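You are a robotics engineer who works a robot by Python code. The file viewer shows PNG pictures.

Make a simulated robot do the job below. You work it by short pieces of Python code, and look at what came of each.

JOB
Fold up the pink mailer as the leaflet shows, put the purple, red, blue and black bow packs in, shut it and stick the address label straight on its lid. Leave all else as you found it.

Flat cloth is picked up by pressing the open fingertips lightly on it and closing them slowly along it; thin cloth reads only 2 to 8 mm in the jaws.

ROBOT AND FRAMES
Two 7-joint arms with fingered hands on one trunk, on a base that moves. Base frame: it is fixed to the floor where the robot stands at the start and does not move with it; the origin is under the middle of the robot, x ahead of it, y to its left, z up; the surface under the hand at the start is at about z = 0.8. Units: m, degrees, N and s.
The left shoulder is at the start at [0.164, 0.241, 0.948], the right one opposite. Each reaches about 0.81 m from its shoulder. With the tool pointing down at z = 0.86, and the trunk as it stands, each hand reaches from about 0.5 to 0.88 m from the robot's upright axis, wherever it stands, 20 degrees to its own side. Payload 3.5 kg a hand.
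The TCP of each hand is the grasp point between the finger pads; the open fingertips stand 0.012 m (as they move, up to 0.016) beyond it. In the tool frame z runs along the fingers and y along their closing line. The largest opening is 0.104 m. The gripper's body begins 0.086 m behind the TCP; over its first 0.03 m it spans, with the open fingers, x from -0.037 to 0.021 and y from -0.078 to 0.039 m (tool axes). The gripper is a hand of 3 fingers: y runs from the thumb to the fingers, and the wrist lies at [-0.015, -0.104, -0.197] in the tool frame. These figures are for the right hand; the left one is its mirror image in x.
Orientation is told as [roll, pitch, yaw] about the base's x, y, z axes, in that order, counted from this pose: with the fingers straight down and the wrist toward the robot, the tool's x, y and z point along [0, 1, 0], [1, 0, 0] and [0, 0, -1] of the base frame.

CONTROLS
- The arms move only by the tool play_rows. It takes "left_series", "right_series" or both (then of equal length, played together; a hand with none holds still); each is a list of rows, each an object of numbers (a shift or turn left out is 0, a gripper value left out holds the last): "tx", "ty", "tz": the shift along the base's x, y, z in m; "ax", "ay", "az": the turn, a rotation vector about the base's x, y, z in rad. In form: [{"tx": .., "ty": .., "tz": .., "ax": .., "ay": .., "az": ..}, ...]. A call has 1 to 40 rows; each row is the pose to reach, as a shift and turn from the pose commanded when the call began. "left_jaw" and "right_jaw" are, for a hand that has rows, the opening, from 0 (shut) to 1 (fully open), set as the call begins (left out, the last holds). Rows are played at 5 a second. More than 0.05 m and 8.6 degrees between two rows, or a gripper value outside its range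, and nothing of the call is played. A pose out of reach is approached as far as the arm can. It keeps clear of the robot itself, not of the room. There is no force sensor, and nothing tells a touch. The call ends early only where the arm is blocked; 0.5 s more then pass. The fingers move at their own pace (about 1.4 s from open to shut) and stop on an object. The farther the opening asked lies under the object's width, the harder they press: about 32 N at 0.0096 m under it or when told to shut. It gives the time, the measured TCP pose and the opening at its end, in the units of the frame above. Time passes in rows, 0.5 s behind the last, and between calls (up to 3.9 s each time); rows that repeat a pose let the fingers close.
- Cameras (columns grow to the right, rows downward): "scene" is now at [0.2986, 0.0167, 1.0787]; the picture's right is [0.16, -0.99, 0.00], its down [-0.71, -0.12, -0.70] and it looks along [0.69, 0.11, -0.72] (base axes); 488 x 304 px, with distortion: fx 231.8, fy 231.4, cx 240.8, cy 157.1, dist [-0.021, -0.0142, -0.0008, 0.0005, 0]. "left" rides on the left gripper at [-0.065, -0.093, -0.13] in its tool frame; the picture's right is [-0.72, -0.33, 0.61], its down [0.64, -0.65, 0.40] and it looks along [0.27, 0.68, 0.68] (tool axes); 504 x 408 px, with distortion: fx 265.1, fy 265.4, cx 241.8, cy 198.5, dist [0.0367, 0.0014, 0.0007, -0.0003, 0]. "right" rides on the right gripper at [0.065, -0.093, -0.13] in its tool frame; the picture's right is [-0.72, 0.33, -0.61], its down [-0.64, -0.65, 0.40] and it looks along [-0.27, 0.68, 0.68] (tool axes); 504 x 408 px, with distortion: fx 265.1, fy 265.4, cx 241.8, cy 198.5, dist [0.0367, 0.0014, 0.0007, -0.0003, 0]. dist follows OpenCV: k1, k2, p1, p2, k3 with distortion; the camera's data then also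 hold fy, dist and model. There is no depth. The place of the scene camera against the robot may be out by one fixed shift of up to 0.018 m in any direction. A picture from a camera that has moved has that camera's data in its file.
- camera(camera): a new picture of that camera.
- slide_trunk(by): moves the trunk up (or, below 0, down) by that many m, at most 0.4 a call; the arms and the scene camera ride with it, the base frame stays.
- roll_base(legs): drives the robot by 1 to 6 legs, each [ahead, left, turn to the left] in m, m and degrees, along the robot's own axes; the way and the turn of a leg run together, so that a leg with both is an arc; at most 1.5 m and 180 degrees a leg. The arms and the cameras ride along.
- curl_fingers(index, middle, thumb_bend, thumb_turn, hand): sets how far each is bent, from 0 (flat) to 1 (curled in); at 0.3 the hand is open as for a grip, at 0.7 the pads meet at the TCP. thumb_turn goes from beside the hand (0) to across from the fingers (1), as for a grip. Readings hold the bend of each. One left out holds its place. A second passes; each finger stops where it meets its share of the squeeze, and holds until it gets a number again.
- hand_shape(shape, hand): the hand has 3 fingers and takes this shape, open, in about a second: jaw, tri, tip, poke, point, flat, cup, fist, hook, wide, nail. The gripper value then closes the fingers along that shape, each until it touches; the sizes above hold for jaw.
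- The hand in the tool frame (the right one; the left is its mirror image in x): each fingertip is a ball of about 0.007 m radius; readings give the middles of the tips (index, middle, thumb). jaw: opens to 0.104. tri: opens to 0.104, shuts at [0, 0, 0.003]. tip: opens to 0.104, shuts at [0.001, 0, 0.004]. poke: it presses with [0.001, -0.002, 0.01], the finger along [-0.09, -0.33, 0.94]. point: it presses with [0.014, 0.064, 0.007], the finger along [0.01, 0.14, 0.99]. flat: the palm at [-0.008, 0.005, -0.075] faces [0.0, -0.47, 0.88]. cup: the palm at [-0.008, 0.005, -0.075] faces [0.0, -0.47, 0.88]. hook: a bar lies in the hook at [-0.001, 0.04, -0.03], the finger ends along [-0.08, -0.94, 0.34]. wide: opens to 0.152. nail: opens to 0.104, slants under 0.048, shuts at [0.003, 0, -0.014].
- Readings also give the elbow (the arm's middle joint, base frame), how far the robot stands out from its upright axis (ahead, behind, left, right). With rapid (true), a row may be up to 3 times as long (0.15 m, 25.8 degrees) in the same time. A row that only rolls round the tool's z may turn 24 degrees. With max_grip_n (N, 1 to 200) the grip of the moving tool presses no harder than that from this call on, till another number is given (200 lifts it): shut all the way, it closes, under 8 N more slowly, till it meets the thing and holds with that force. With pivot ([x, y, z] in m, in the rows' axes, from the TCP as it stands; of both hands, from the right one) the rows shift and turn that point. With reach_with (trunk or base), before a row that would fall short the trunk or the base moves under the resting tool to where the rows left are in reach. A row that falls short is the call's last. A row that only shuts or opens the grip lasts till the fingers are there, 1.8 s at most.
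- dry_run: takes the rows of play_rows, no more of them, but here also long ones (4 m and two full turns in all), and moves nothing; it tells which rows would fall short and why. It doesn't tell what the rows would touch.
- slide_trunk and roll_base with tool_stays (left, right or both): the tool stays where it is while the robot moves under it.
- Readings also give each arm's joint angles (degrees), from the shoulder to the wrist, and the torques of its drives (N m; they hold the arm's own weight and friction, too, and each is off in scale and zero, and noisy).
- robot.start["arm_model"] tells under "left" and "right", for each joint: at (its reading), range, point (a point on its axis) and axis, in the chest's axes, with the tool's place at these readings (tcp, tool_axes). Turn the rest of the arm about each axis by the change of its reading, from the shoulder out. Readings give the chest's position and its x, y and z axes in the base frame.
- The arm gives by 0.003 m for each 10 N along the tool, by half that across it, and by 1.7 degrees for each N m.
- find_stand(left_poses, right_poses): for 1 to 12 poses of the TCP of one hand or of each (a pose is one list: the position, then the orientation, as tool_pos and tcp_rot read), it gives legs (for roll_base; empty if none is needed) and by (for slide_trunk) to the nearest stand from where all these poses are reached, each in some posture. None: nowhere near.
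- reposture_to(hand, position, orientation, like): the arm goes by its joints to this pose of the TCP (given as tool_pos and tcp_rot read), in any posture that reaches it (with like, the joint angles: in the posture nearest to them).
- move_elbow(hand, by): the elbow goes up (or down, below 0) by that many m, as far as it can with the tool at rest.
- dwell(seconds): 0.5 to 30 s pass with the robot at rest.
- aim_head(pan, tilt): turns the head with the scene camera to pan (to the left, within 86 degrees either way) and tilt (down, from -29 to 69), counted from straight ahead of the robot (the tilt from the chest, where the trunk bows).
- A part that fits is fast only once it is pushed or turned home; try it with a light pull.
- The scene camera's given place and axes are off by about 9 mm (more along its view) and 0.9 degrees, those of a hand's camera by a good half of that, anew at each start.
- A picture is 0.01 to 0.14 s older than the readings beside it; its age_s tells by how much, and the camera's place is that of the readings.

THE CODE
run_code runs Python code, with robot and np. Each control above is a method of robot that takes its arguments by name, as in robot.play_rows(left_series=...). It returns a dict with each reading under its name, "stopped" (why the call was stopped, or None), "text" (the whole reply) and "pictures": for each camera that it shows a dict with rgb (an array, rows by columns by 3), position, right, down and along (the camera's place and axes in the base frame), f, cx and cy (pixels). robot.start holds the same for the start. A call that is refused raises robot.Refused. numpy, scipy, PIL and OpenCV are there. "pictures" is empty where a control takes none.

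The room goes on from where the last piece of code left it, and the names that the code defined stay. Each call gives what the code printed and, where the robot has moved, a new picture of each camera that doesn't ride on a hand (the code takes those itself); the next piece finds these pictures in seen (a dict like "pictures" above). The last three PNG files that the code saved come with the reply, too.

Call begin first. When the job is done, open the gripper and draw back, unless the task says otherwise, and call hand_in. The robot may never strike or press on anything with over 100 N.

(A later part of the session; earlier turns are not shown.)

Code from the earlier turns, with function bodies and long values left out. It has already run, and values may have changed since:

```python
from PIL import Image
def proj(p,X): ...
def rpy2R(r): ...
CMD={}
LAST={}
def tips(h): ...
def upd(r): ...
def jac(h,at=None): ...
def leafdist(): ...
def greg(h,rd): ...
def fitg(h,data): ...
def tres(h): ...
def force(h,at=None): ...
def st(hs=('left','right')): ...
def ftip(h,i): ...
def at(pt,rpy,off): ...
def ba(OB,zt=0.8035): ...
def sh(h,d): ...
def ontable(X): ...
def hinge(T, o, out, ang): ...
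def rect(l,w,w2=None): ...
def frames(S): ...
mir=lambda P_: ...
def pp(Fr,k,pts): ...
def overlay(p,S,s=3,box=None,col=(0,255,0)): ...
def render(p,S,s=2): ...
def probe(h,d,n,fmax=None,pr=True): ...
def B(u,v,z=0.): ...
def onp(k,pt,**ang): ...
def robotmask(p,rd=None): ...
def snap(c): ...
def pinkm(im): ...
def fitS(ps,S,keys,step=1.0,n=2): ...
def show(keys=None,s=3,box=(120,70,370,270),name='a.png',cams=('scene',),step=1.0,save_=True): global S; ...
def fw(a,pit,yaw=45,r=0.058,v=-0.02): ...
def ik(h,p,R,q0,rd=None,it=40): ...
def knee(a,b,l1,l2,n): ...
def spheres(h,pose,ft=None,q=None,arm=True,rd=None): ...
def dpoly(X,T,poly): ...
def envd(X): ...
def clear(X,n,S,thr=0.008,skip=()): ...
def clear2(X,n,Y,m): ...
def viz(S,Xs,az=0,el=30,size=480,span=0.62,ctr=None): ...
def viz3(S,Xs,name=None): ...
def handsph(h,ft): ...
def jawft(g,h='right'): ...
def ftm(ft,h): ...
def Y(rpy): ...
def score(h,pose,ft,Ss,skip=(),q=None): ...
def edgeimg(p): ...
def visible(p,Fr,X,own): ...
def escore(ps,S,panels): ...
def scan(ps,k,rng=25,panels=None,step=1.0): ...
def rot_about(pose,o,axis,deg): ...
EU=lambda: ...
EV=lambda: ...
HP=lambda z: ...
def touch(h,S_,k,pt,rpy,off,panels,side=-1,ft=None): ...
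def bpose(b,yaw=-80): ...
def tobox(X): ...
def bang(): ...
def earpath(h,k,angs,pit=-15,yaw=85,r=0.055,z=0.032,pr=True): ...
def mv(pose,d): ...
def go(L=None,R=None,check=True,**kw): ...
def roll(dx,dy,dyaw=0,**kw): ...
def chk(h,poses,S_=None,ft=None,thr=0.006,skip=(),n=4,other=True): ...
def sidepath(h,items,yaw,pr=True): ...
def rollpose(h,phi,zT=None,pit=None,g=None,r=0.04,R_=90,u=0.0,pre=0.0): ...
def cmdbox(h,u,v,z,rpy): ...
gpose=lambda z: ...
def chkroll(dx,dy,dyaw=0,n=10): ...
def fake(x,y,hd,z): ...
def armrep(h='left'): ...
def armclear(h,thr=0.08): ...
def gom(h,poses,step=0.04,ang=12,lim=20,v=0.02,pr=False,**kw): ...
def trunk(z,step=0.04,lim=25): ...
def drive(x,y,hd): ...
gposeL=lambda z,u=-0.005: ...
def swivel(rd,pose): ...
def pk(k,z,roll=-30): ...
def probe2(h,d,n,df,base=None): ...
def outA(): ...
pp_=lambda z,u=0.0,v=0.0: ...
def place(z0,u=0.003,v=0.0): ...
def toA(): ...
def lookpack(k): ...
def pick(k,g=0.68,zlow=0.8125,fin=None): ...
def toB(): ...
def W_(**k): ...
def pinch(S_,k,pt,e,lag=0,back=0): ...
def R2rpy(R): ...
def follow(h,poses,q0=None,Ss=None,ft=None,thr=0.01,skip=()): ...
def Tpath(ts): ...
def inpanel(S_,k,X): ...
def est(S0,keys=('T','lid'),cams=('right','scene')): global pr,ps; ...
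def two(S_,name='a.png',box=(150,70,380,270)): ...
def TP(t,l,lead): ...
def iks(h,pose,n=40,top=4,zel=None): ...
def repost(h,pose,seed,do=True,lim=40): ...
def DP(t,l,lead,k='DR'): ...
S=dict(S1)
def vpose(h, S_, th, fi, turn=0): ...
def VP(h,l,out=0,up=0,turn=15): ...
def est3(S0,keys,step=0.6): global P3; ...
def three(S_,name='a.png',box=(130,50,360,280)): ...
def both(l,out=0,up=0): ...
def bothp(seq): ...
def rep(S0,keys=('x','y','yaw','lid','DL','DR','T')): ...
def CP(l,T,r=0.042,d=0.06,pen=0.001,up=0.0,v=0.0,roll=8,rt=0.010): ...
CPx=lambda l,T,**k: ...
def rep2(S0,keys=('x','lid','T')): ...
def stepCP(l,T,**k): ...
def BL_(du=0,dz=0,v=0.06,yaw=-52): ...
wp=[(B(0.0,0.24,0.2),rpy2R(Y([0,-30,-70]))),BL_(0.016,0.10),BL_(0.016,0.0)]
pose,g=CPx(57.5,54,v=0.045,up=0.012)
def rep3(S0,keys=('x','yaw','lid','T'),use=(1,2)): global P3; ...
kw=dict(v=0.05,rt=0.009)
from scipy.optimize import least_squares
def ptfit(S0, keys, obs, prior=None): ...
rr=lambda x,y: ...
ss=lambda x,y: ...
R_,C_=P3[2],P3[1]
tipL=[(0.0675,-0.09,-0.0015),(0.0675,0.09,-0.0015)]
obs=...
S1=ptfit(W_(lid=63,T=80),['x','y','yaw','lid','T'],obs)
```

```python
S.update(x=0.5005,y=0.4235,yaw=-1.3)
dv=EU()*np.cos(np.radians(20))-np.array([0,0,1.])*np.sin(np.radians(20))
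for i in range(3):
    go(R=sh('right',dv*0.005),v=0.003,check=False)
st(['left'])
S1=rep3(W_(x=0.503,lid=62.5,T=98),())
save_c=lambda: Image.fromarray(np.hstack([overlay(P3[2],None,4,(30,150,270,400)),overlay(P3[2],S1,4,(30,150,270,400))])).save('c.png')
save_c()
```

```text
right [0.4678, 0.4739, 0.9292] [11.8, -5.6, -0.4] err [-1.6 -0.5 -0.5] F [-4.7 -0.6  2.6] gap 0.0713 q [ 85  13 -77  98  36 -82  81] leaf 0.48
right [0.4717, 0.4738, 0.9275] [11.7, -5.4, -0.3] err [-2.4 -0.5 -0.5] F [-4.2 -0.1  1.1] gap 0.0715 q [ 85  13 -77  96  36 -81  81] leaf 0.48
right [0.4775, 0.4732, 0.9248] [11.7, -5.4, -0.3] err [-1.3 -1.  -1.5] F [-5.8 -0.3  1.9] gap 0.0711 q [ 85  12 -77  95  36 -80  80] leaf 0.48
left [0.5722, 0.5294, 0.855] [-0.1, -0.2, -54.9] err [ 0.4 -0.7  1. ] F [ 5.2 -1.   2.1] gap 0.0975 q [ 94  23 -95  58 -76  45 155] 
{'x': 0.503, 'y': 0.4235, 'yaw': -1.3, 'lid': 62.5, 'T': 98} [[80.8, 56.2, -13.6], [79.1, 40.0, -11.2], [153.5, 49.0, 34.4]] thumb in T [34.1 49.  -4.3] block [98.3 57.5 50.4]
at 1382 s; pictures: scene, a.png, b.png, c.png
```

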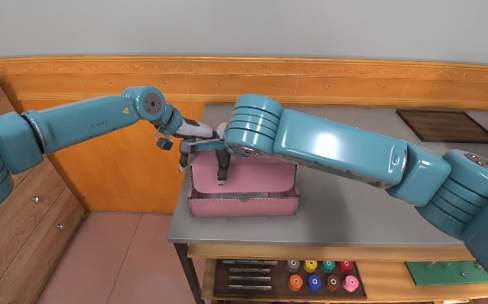

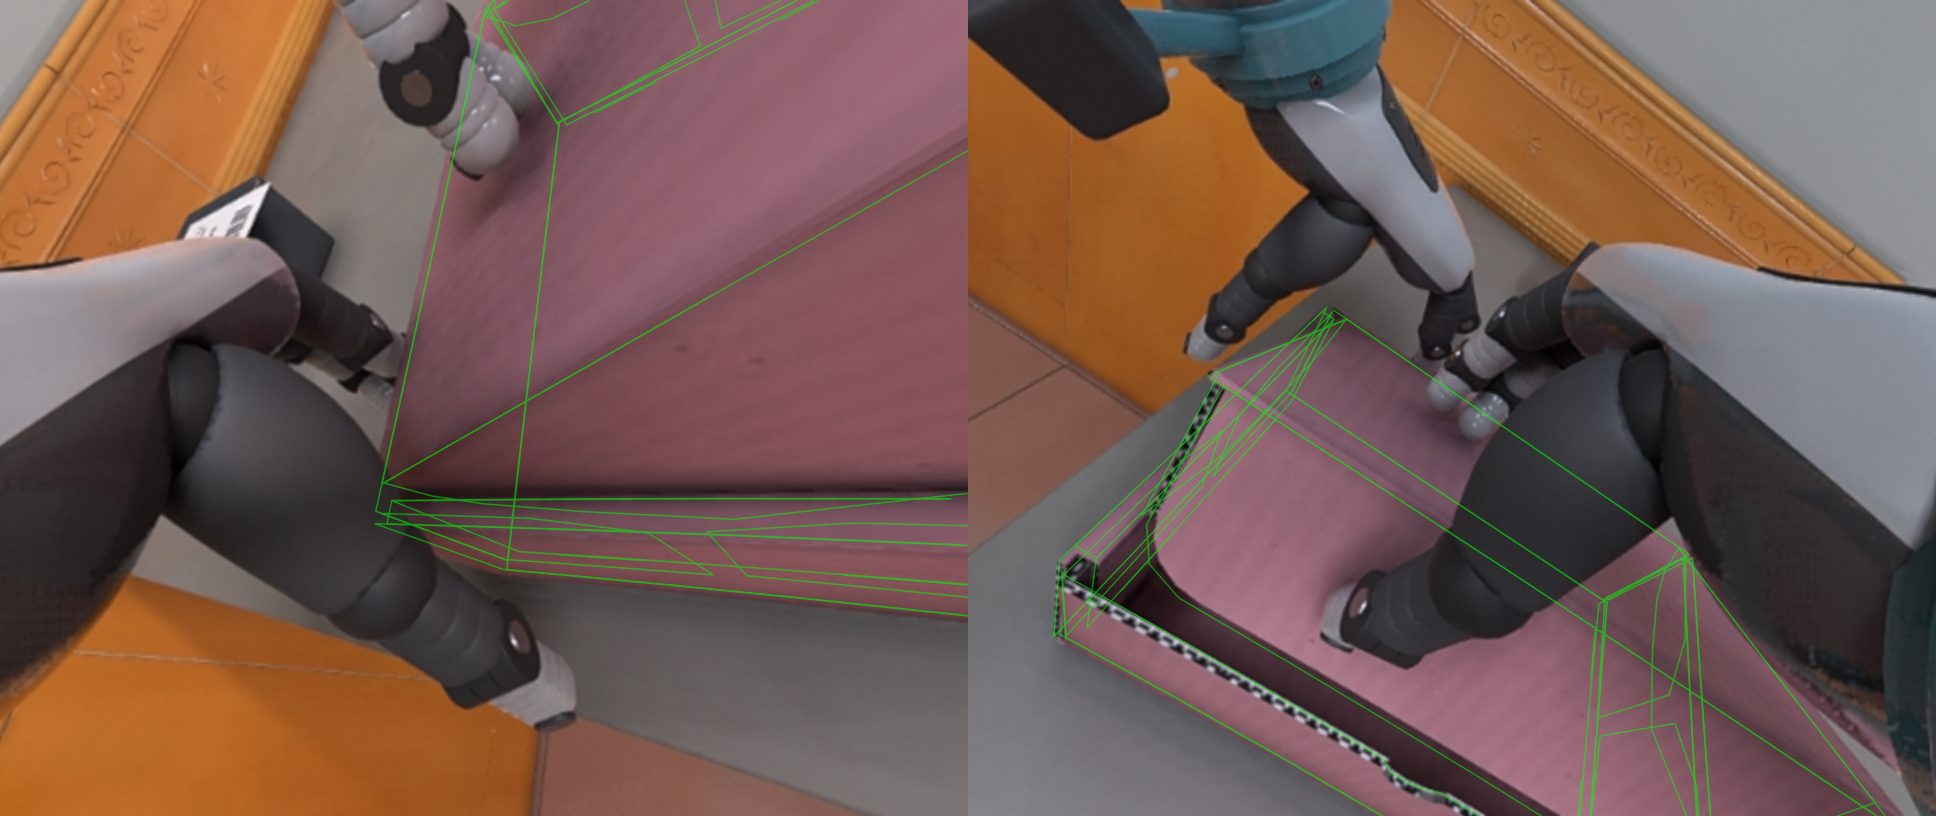

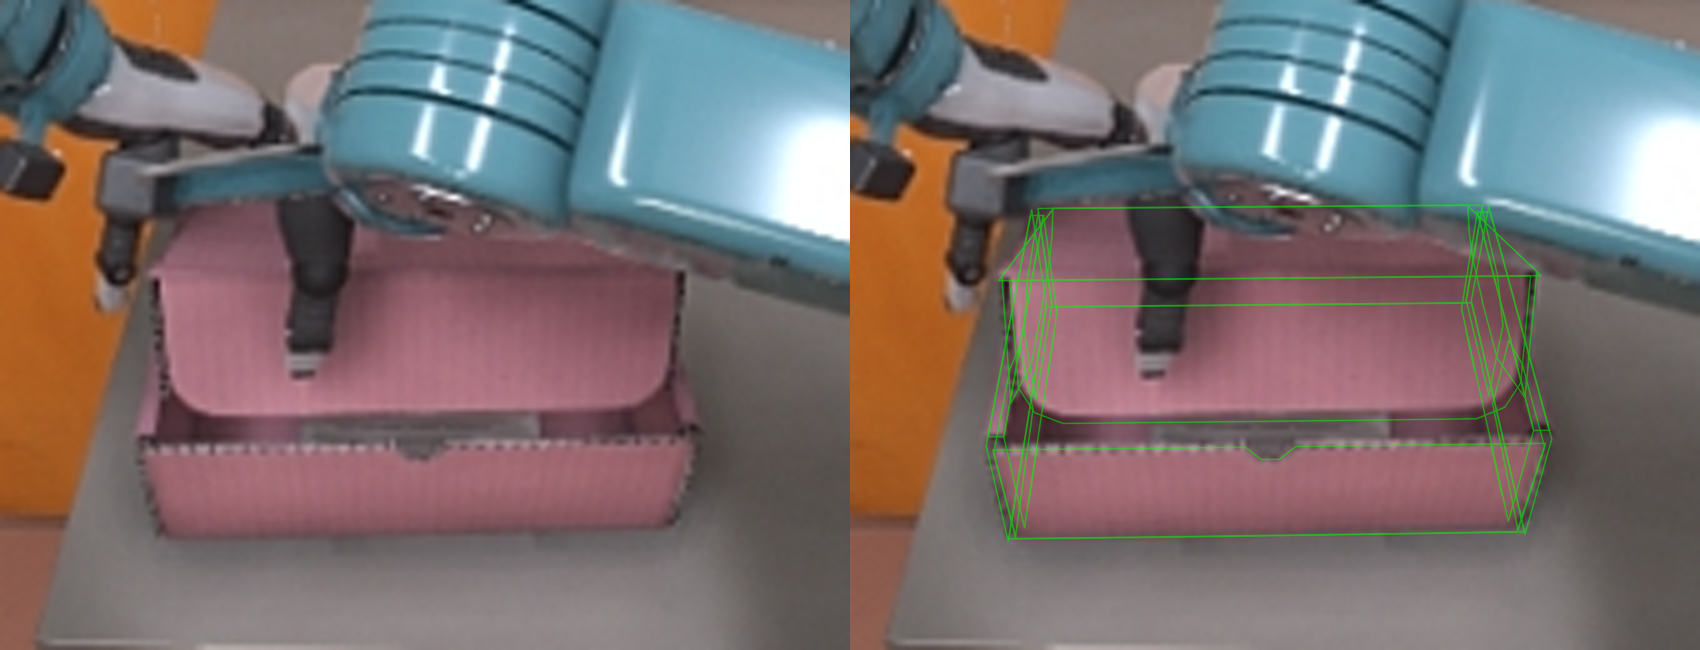

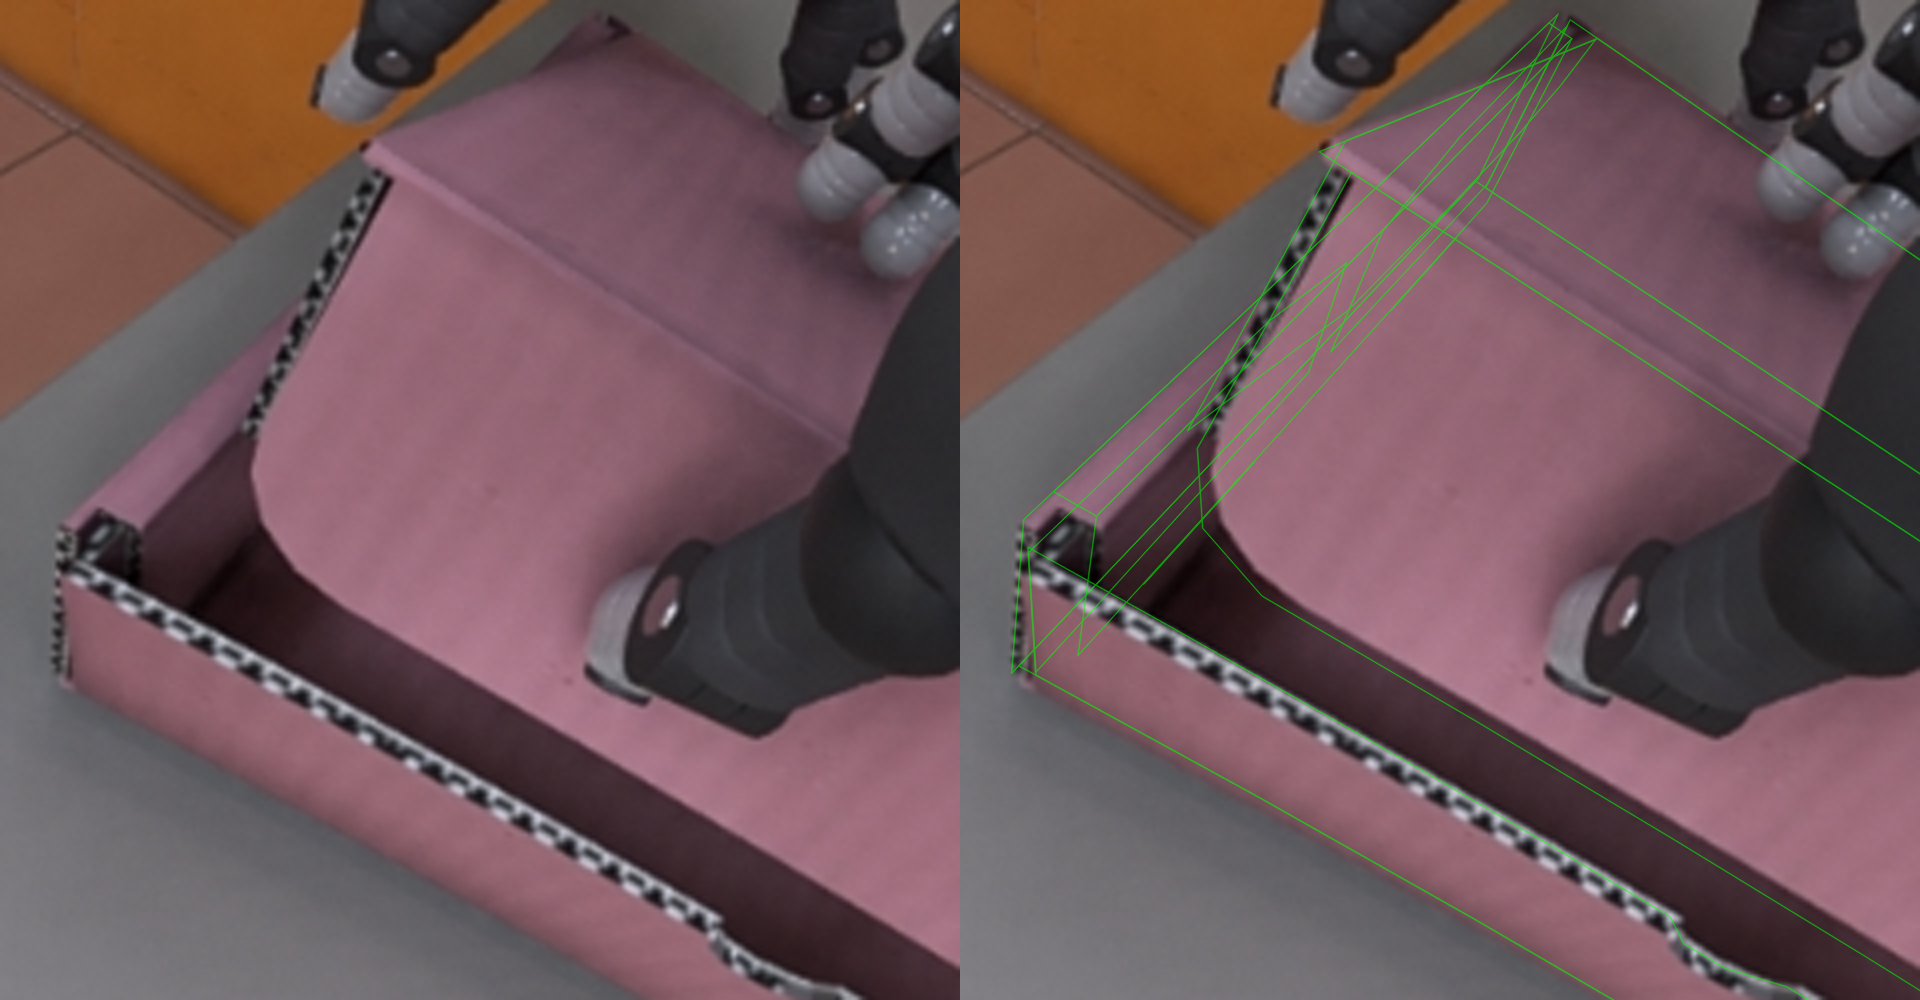

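```python
S.update(x=0.5025)
hg=frames(S)['lid'][:3,3]
c=rot_about(CMD['right'],tips('right')[2],EV(),3.5)
print(np.round(tobox(c[0]+np.array(LAST['right_fingertips'])@c[1].T),4),np.round(tobox(tips('right')),4))
go(R=c,v=0.003,w=2,check=False)
go(R=[rot_about(c,hg,EV(),-a) for a in(2,4,6)],v=0.004,w=2,check=False)
S1=rep3(W_(lid=67,T=100),()); save_c()
```

```text
[[ 0.0184  0.0573  0.1205]
 [ 0.0186  0.0411  0.1175]
 [-0.0686  0.0501  0.1175]] [[ 0.0167  0.0562  0.124 ]
 [ 0.0171  0.04    0.121 ]
 [-0.07    0.049   0.1165]]
right [0.4779, 0.4737, 0.9246] [11.8, -2.6, -0.2] err [-1.3 -0.5  1.1] F [-3.5 -0.6  4.4] gap 0.0722 q [ 86  12 -76  92  40 -80  78] leaf 0.49
right [0.4743, 0.4725, 0.9137] [11.6, -8.8, -0.3] err [-0.5 -1.8  1.5] F [-2.6 -0.5  4.5] gap 0.0715 q [ 84  13 -79  98  31 -79  83] leaf 0.48
{'x': 0.5025, 'y': 0.4235, 'yaw': -1.3, 'lid': 67, 'T': 100} [[78.6, 55.4, -10.9], [76.0, 39.1, -7.6], [152.2, 48.2, 35.6]] thumb in T [35.4 48.2 -4.4] block [96.  57.3 51.4]
at 1386 s; pictures: scene, a.png, b.png, c.png
```

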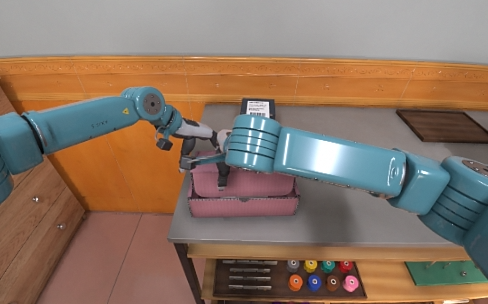

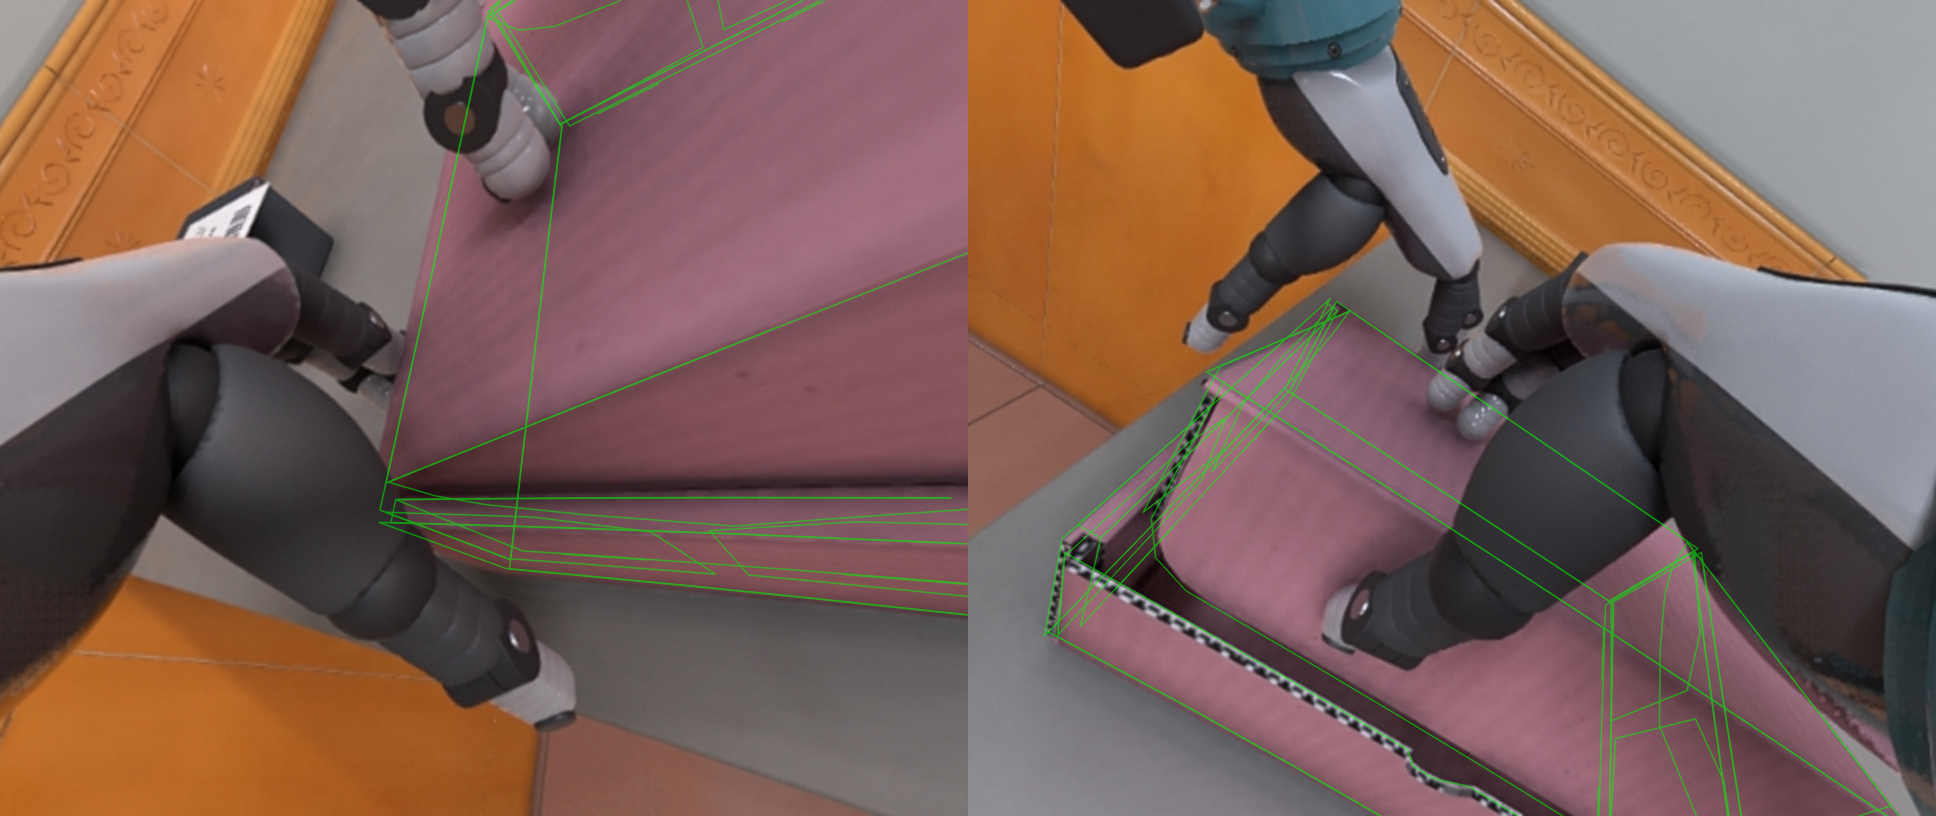

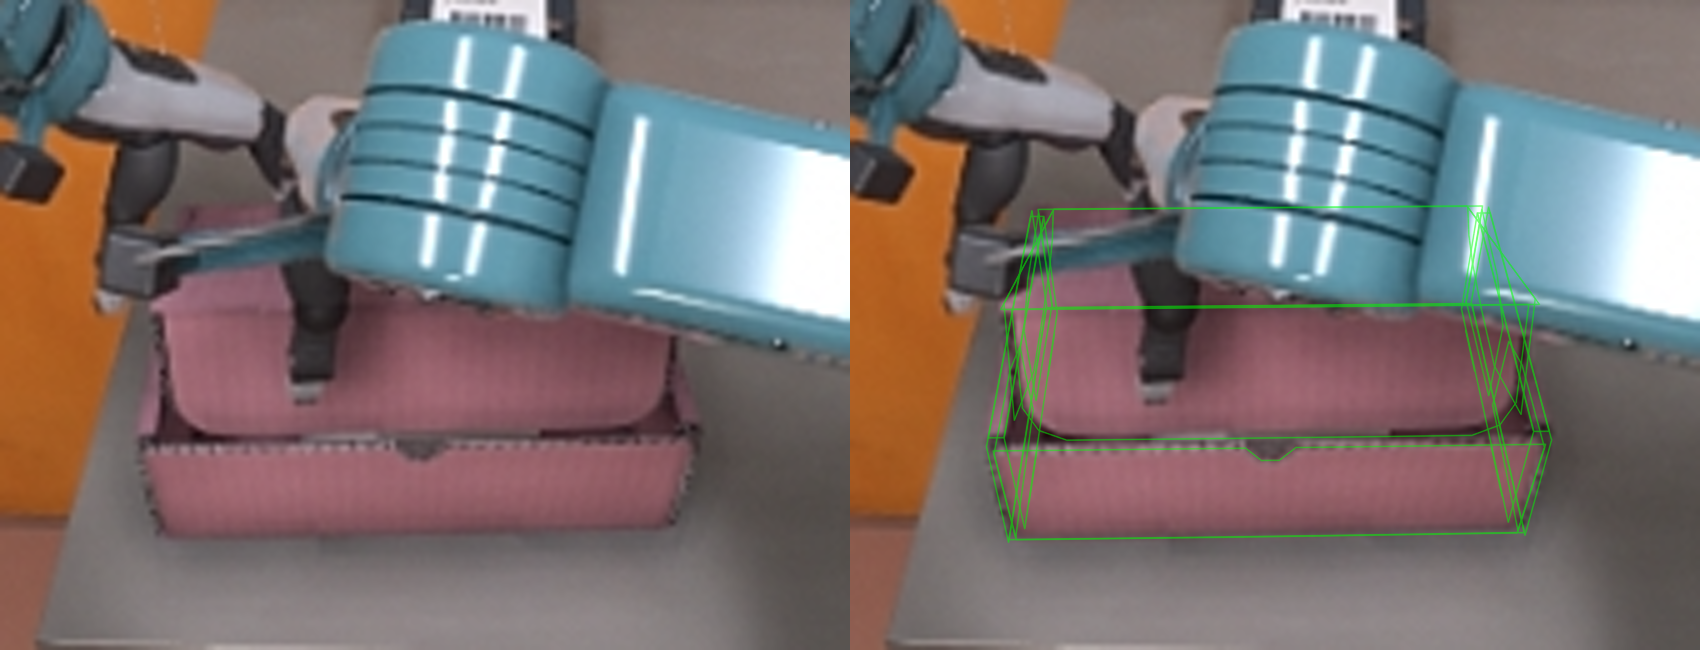

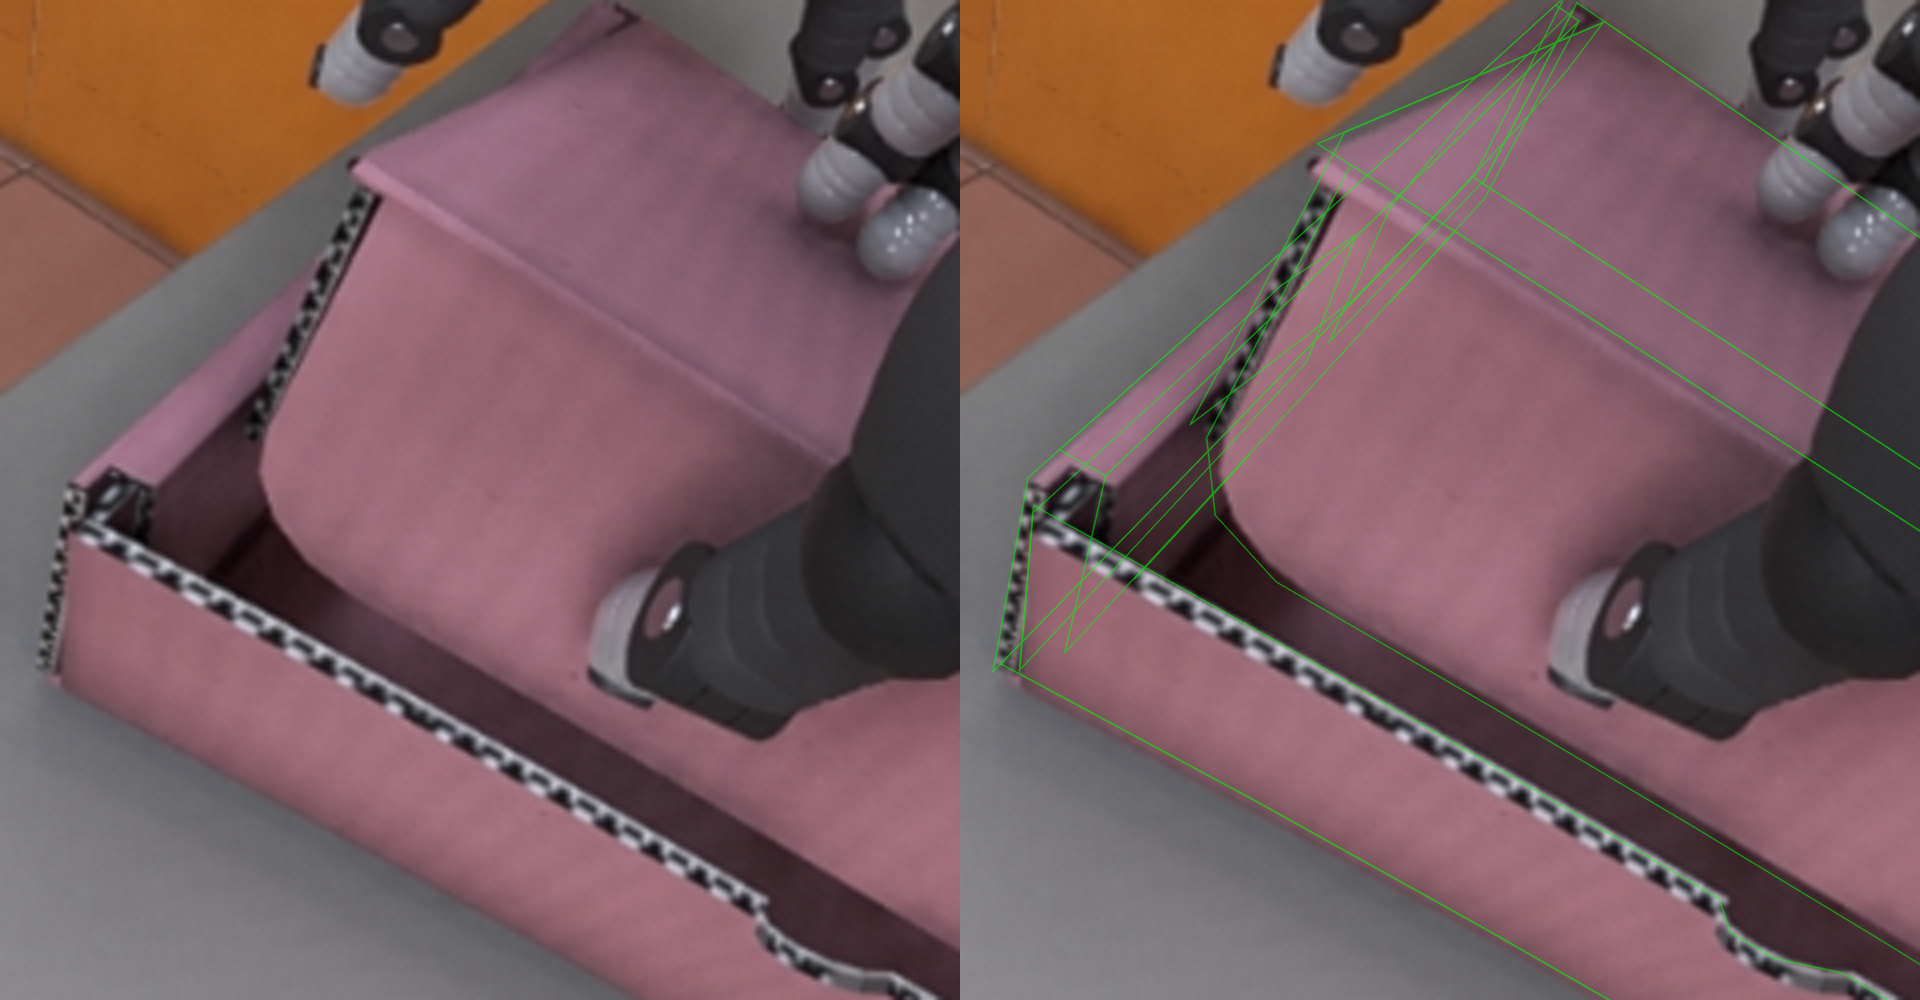

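```python
c=CMD['right']
go(R=[rot_about(c,hg,EV(),-a) for a in(2,4)],v=0.004,w=2,check=False)
print(np.round(tobox(tips('right')),4),[ (k,LAST[k]) for k in LAST if 'bend' in k or 'curl' in k])
r=upd(robot.curl_fingers(thumb_bend=0.2,hand='right')); print(r['stopped'],np.round(tobox(tips('right')),4)); st()
S1=rep3(W_(x=0.500,lid=71.5,T=96),()); save_c()
```

```text
right [0.4722, 0.4741, 0.906] [11.8, -13.0, -0.3] err [-0.3 -0.3  1.5] F [-2.9 -0.7  4.3] gap 0.0699 q [ 82  14 -81 100  24 -79  86] leaf 0.48
[[ 0.0109  0.057   0.1109]
 [ 0.0109  0.0407  0.1071]
 [-0.0726  0.0499  0.0919]] [('left_bend', [0.28, 0.3, 0.34, 0.97]), ('right_bend', [0.43, 0.43, 0.43, 0.99])]
None [[ 0.0105  0.0566  0.1078]
 [ 0.012   0.0408  0.1048]
 [-0.0972  0.0445  0.0875]]
left [0.5708, 0.5313, 0.8562] [-0.1, -0.1, -55.5] err [-1.   1.2  2.2] F [ 0.3 -0.2  1.5] gap 0.0976 q [ 94  23 -95  58 -76  45 155] 
right [0.4718, 0.4737, 0.9032] [11.8, -12.6, -0.3] err [-0.7 -0.7 -1.3] F [-0.1  0.3 -0.3] gap 0.0949 q [ 82  14 -81 100  25 -78  86] leaf 0.48
{'x': 0.5, 'y': 0.4235, 'yaw': -1.3, 'lid': 71.5, 'T': 96} [[75.3, 56.6, -9.7], [73.0, 40.8, -7.4], [170.1, 44.5, 45.4]] thumb in T [ 43.4  44.5 -20.8] block [94.5 59.6 51.9]
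at 1391 s; pictures: scene, a.png, b.png, c.png
```

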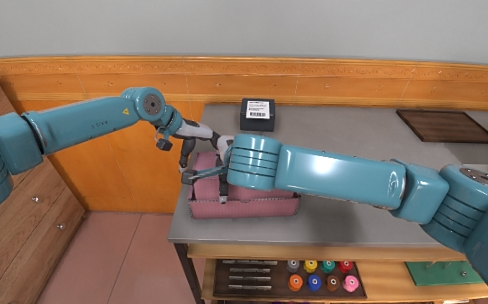

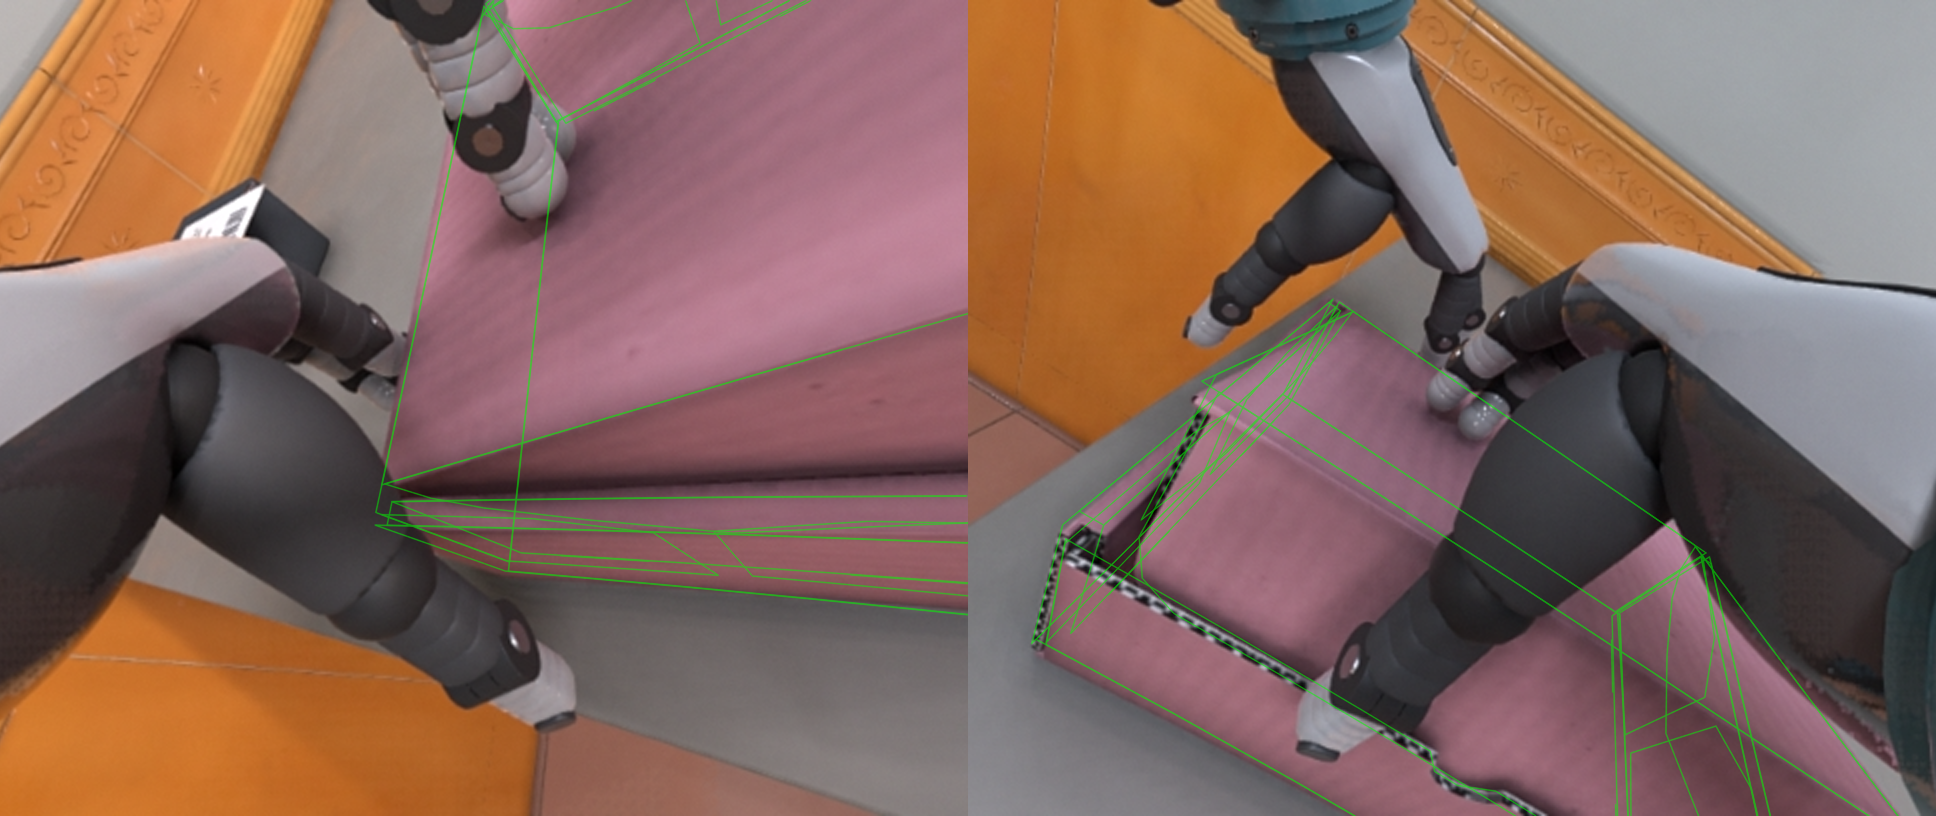

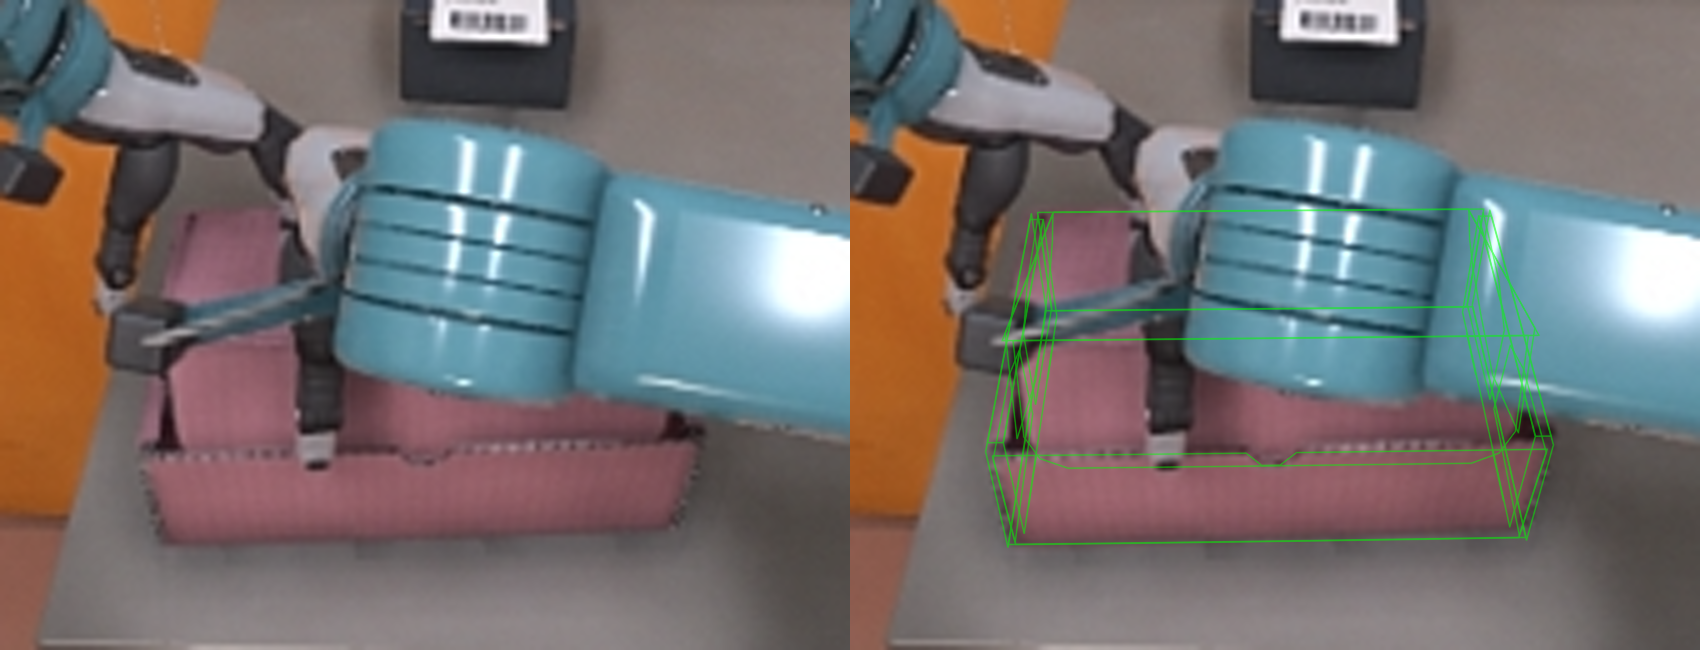

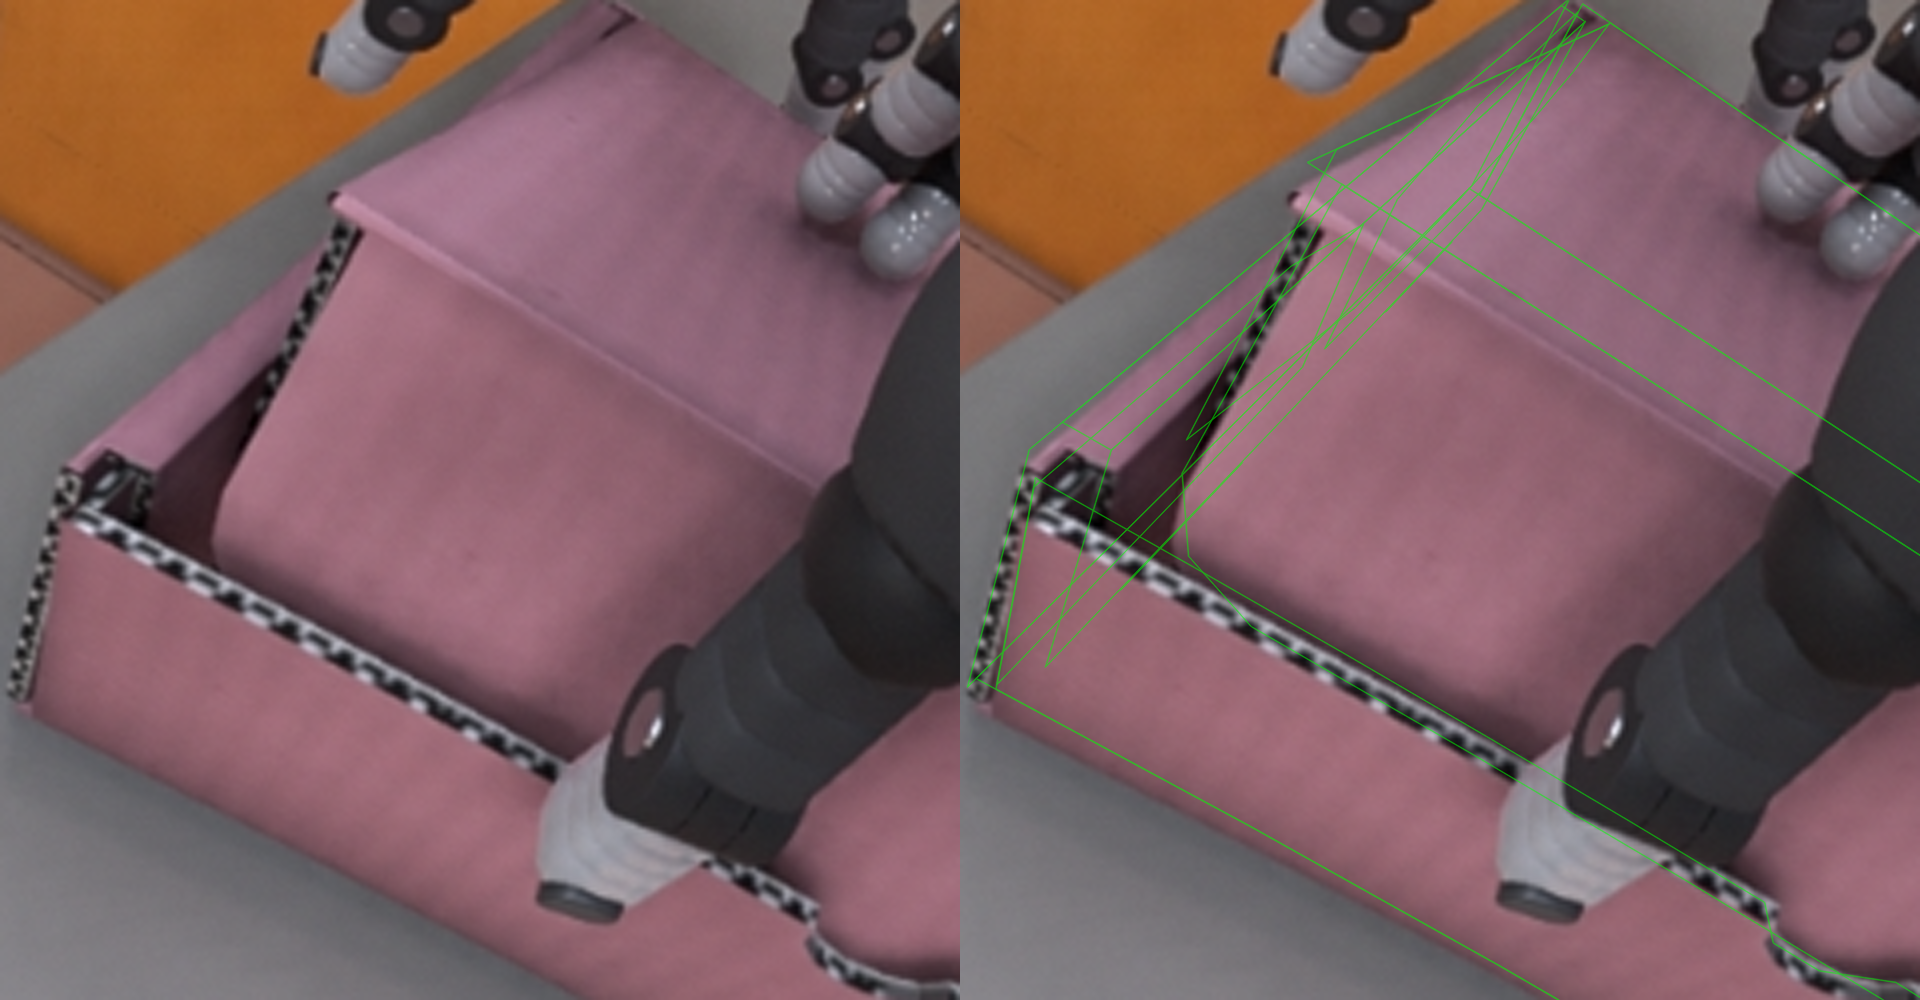

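```python
S.update(x=0.499,yaw=-0.8,lid=73,T=97)
c=rot_about(CMD['right'],tips('right')[:2].mean(0),EV(),7)
c=rot_about(c,tips('right')[:2].mean(0),EU(),-6)
go(R=[mv(c,[0,0,0.006]),mv(c,EU()*-0.04+EV()*-0.03+[0,0,0.019])],v=0.008)
print(np.round(tobox(tips('right')),4))
f0=force('right')
for i in range(16):
    z=tobox(tips('right'))[:2,2].min()
    dz=0.005 if z>0.092 else 0.002
    go(R=sh('right',EU()*(-0.12*dz)+[0,0,-dz]),v=0.003,quiet=True,check=False)
    f=force('right')-f0; t=tobox(tips('right')); print(i,np.round(f,1),np.round(t[:2,2],4),np.round(t[0,0],3))
    if f[2]>9 or t[:2,2].min()<0.0795: break
S1=rep3(W_(lid=90,T=88),()); save_c()
```

```text
right [0.4321, 0.4434, 0.9268] [5.8, -5.4, 0.0] err [ 0.2 -1.7 -1.7] F [-0.1  0.3 -0.2] gap 0.0956 q [ 86  16 -79 108  37 -90  83] leaf 0.47
[[-0.0242  0.0256  0.1253]
 [-0.0234  0.0095  0.124 ]
 [-0.1338  0.0143  0.1198]]
0 [-0.8 -0.5  0.9] [0.1211 0.1198] -0.026
1 [-0.1 -0.2  4. ] [0.1195 0.118 ] -0.024
2 [-0.8  0.2  4.3] [0.1138 0.1123] -0.028
3 [0.7 0.3 2.4] [0.1065 0.1051] -0.026
4 [-0.2 -0.2  3.4] [0.1021 0.1007] -0.027
5 [-0.4  0.5  2.9] [0.0964 0.095 ] -0.028
6 [-0.3 -0.1  3. ] [0.0909 0.0895] -0.029
7 [-0.8 -0.4  3.6] [0.0897 0.0889] -0.029
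8 [-0.  -0.3  1.5] [0.0876 0.0868] -0.029
9 [-0.8 -0.4  3.1] [0.086  0.0852] -0.03
10 [-0.4 -0.5  3.2] [0.0849 0.0841] -0.031
11 [0.6 0.1 2.3] [0.0831 0.0826] -0.031
12 [-0.3 -0.5  3.5] [0.08   0.0795] -0.029
{'x': 0.499, 'y': 0.4235, 'yaw': -0.8, 'lid': 90, 'T': 88} [[110.2, 25.2, -4.6], [108.7, 8.8, -4.1], [219.7, 13.8, 3.0]] thumb in T [  5.3  13.8 -65.5] block [99.6 57.2 51.1]
at 1402 s; pictures: scene, a.png, b.png, c.png
```

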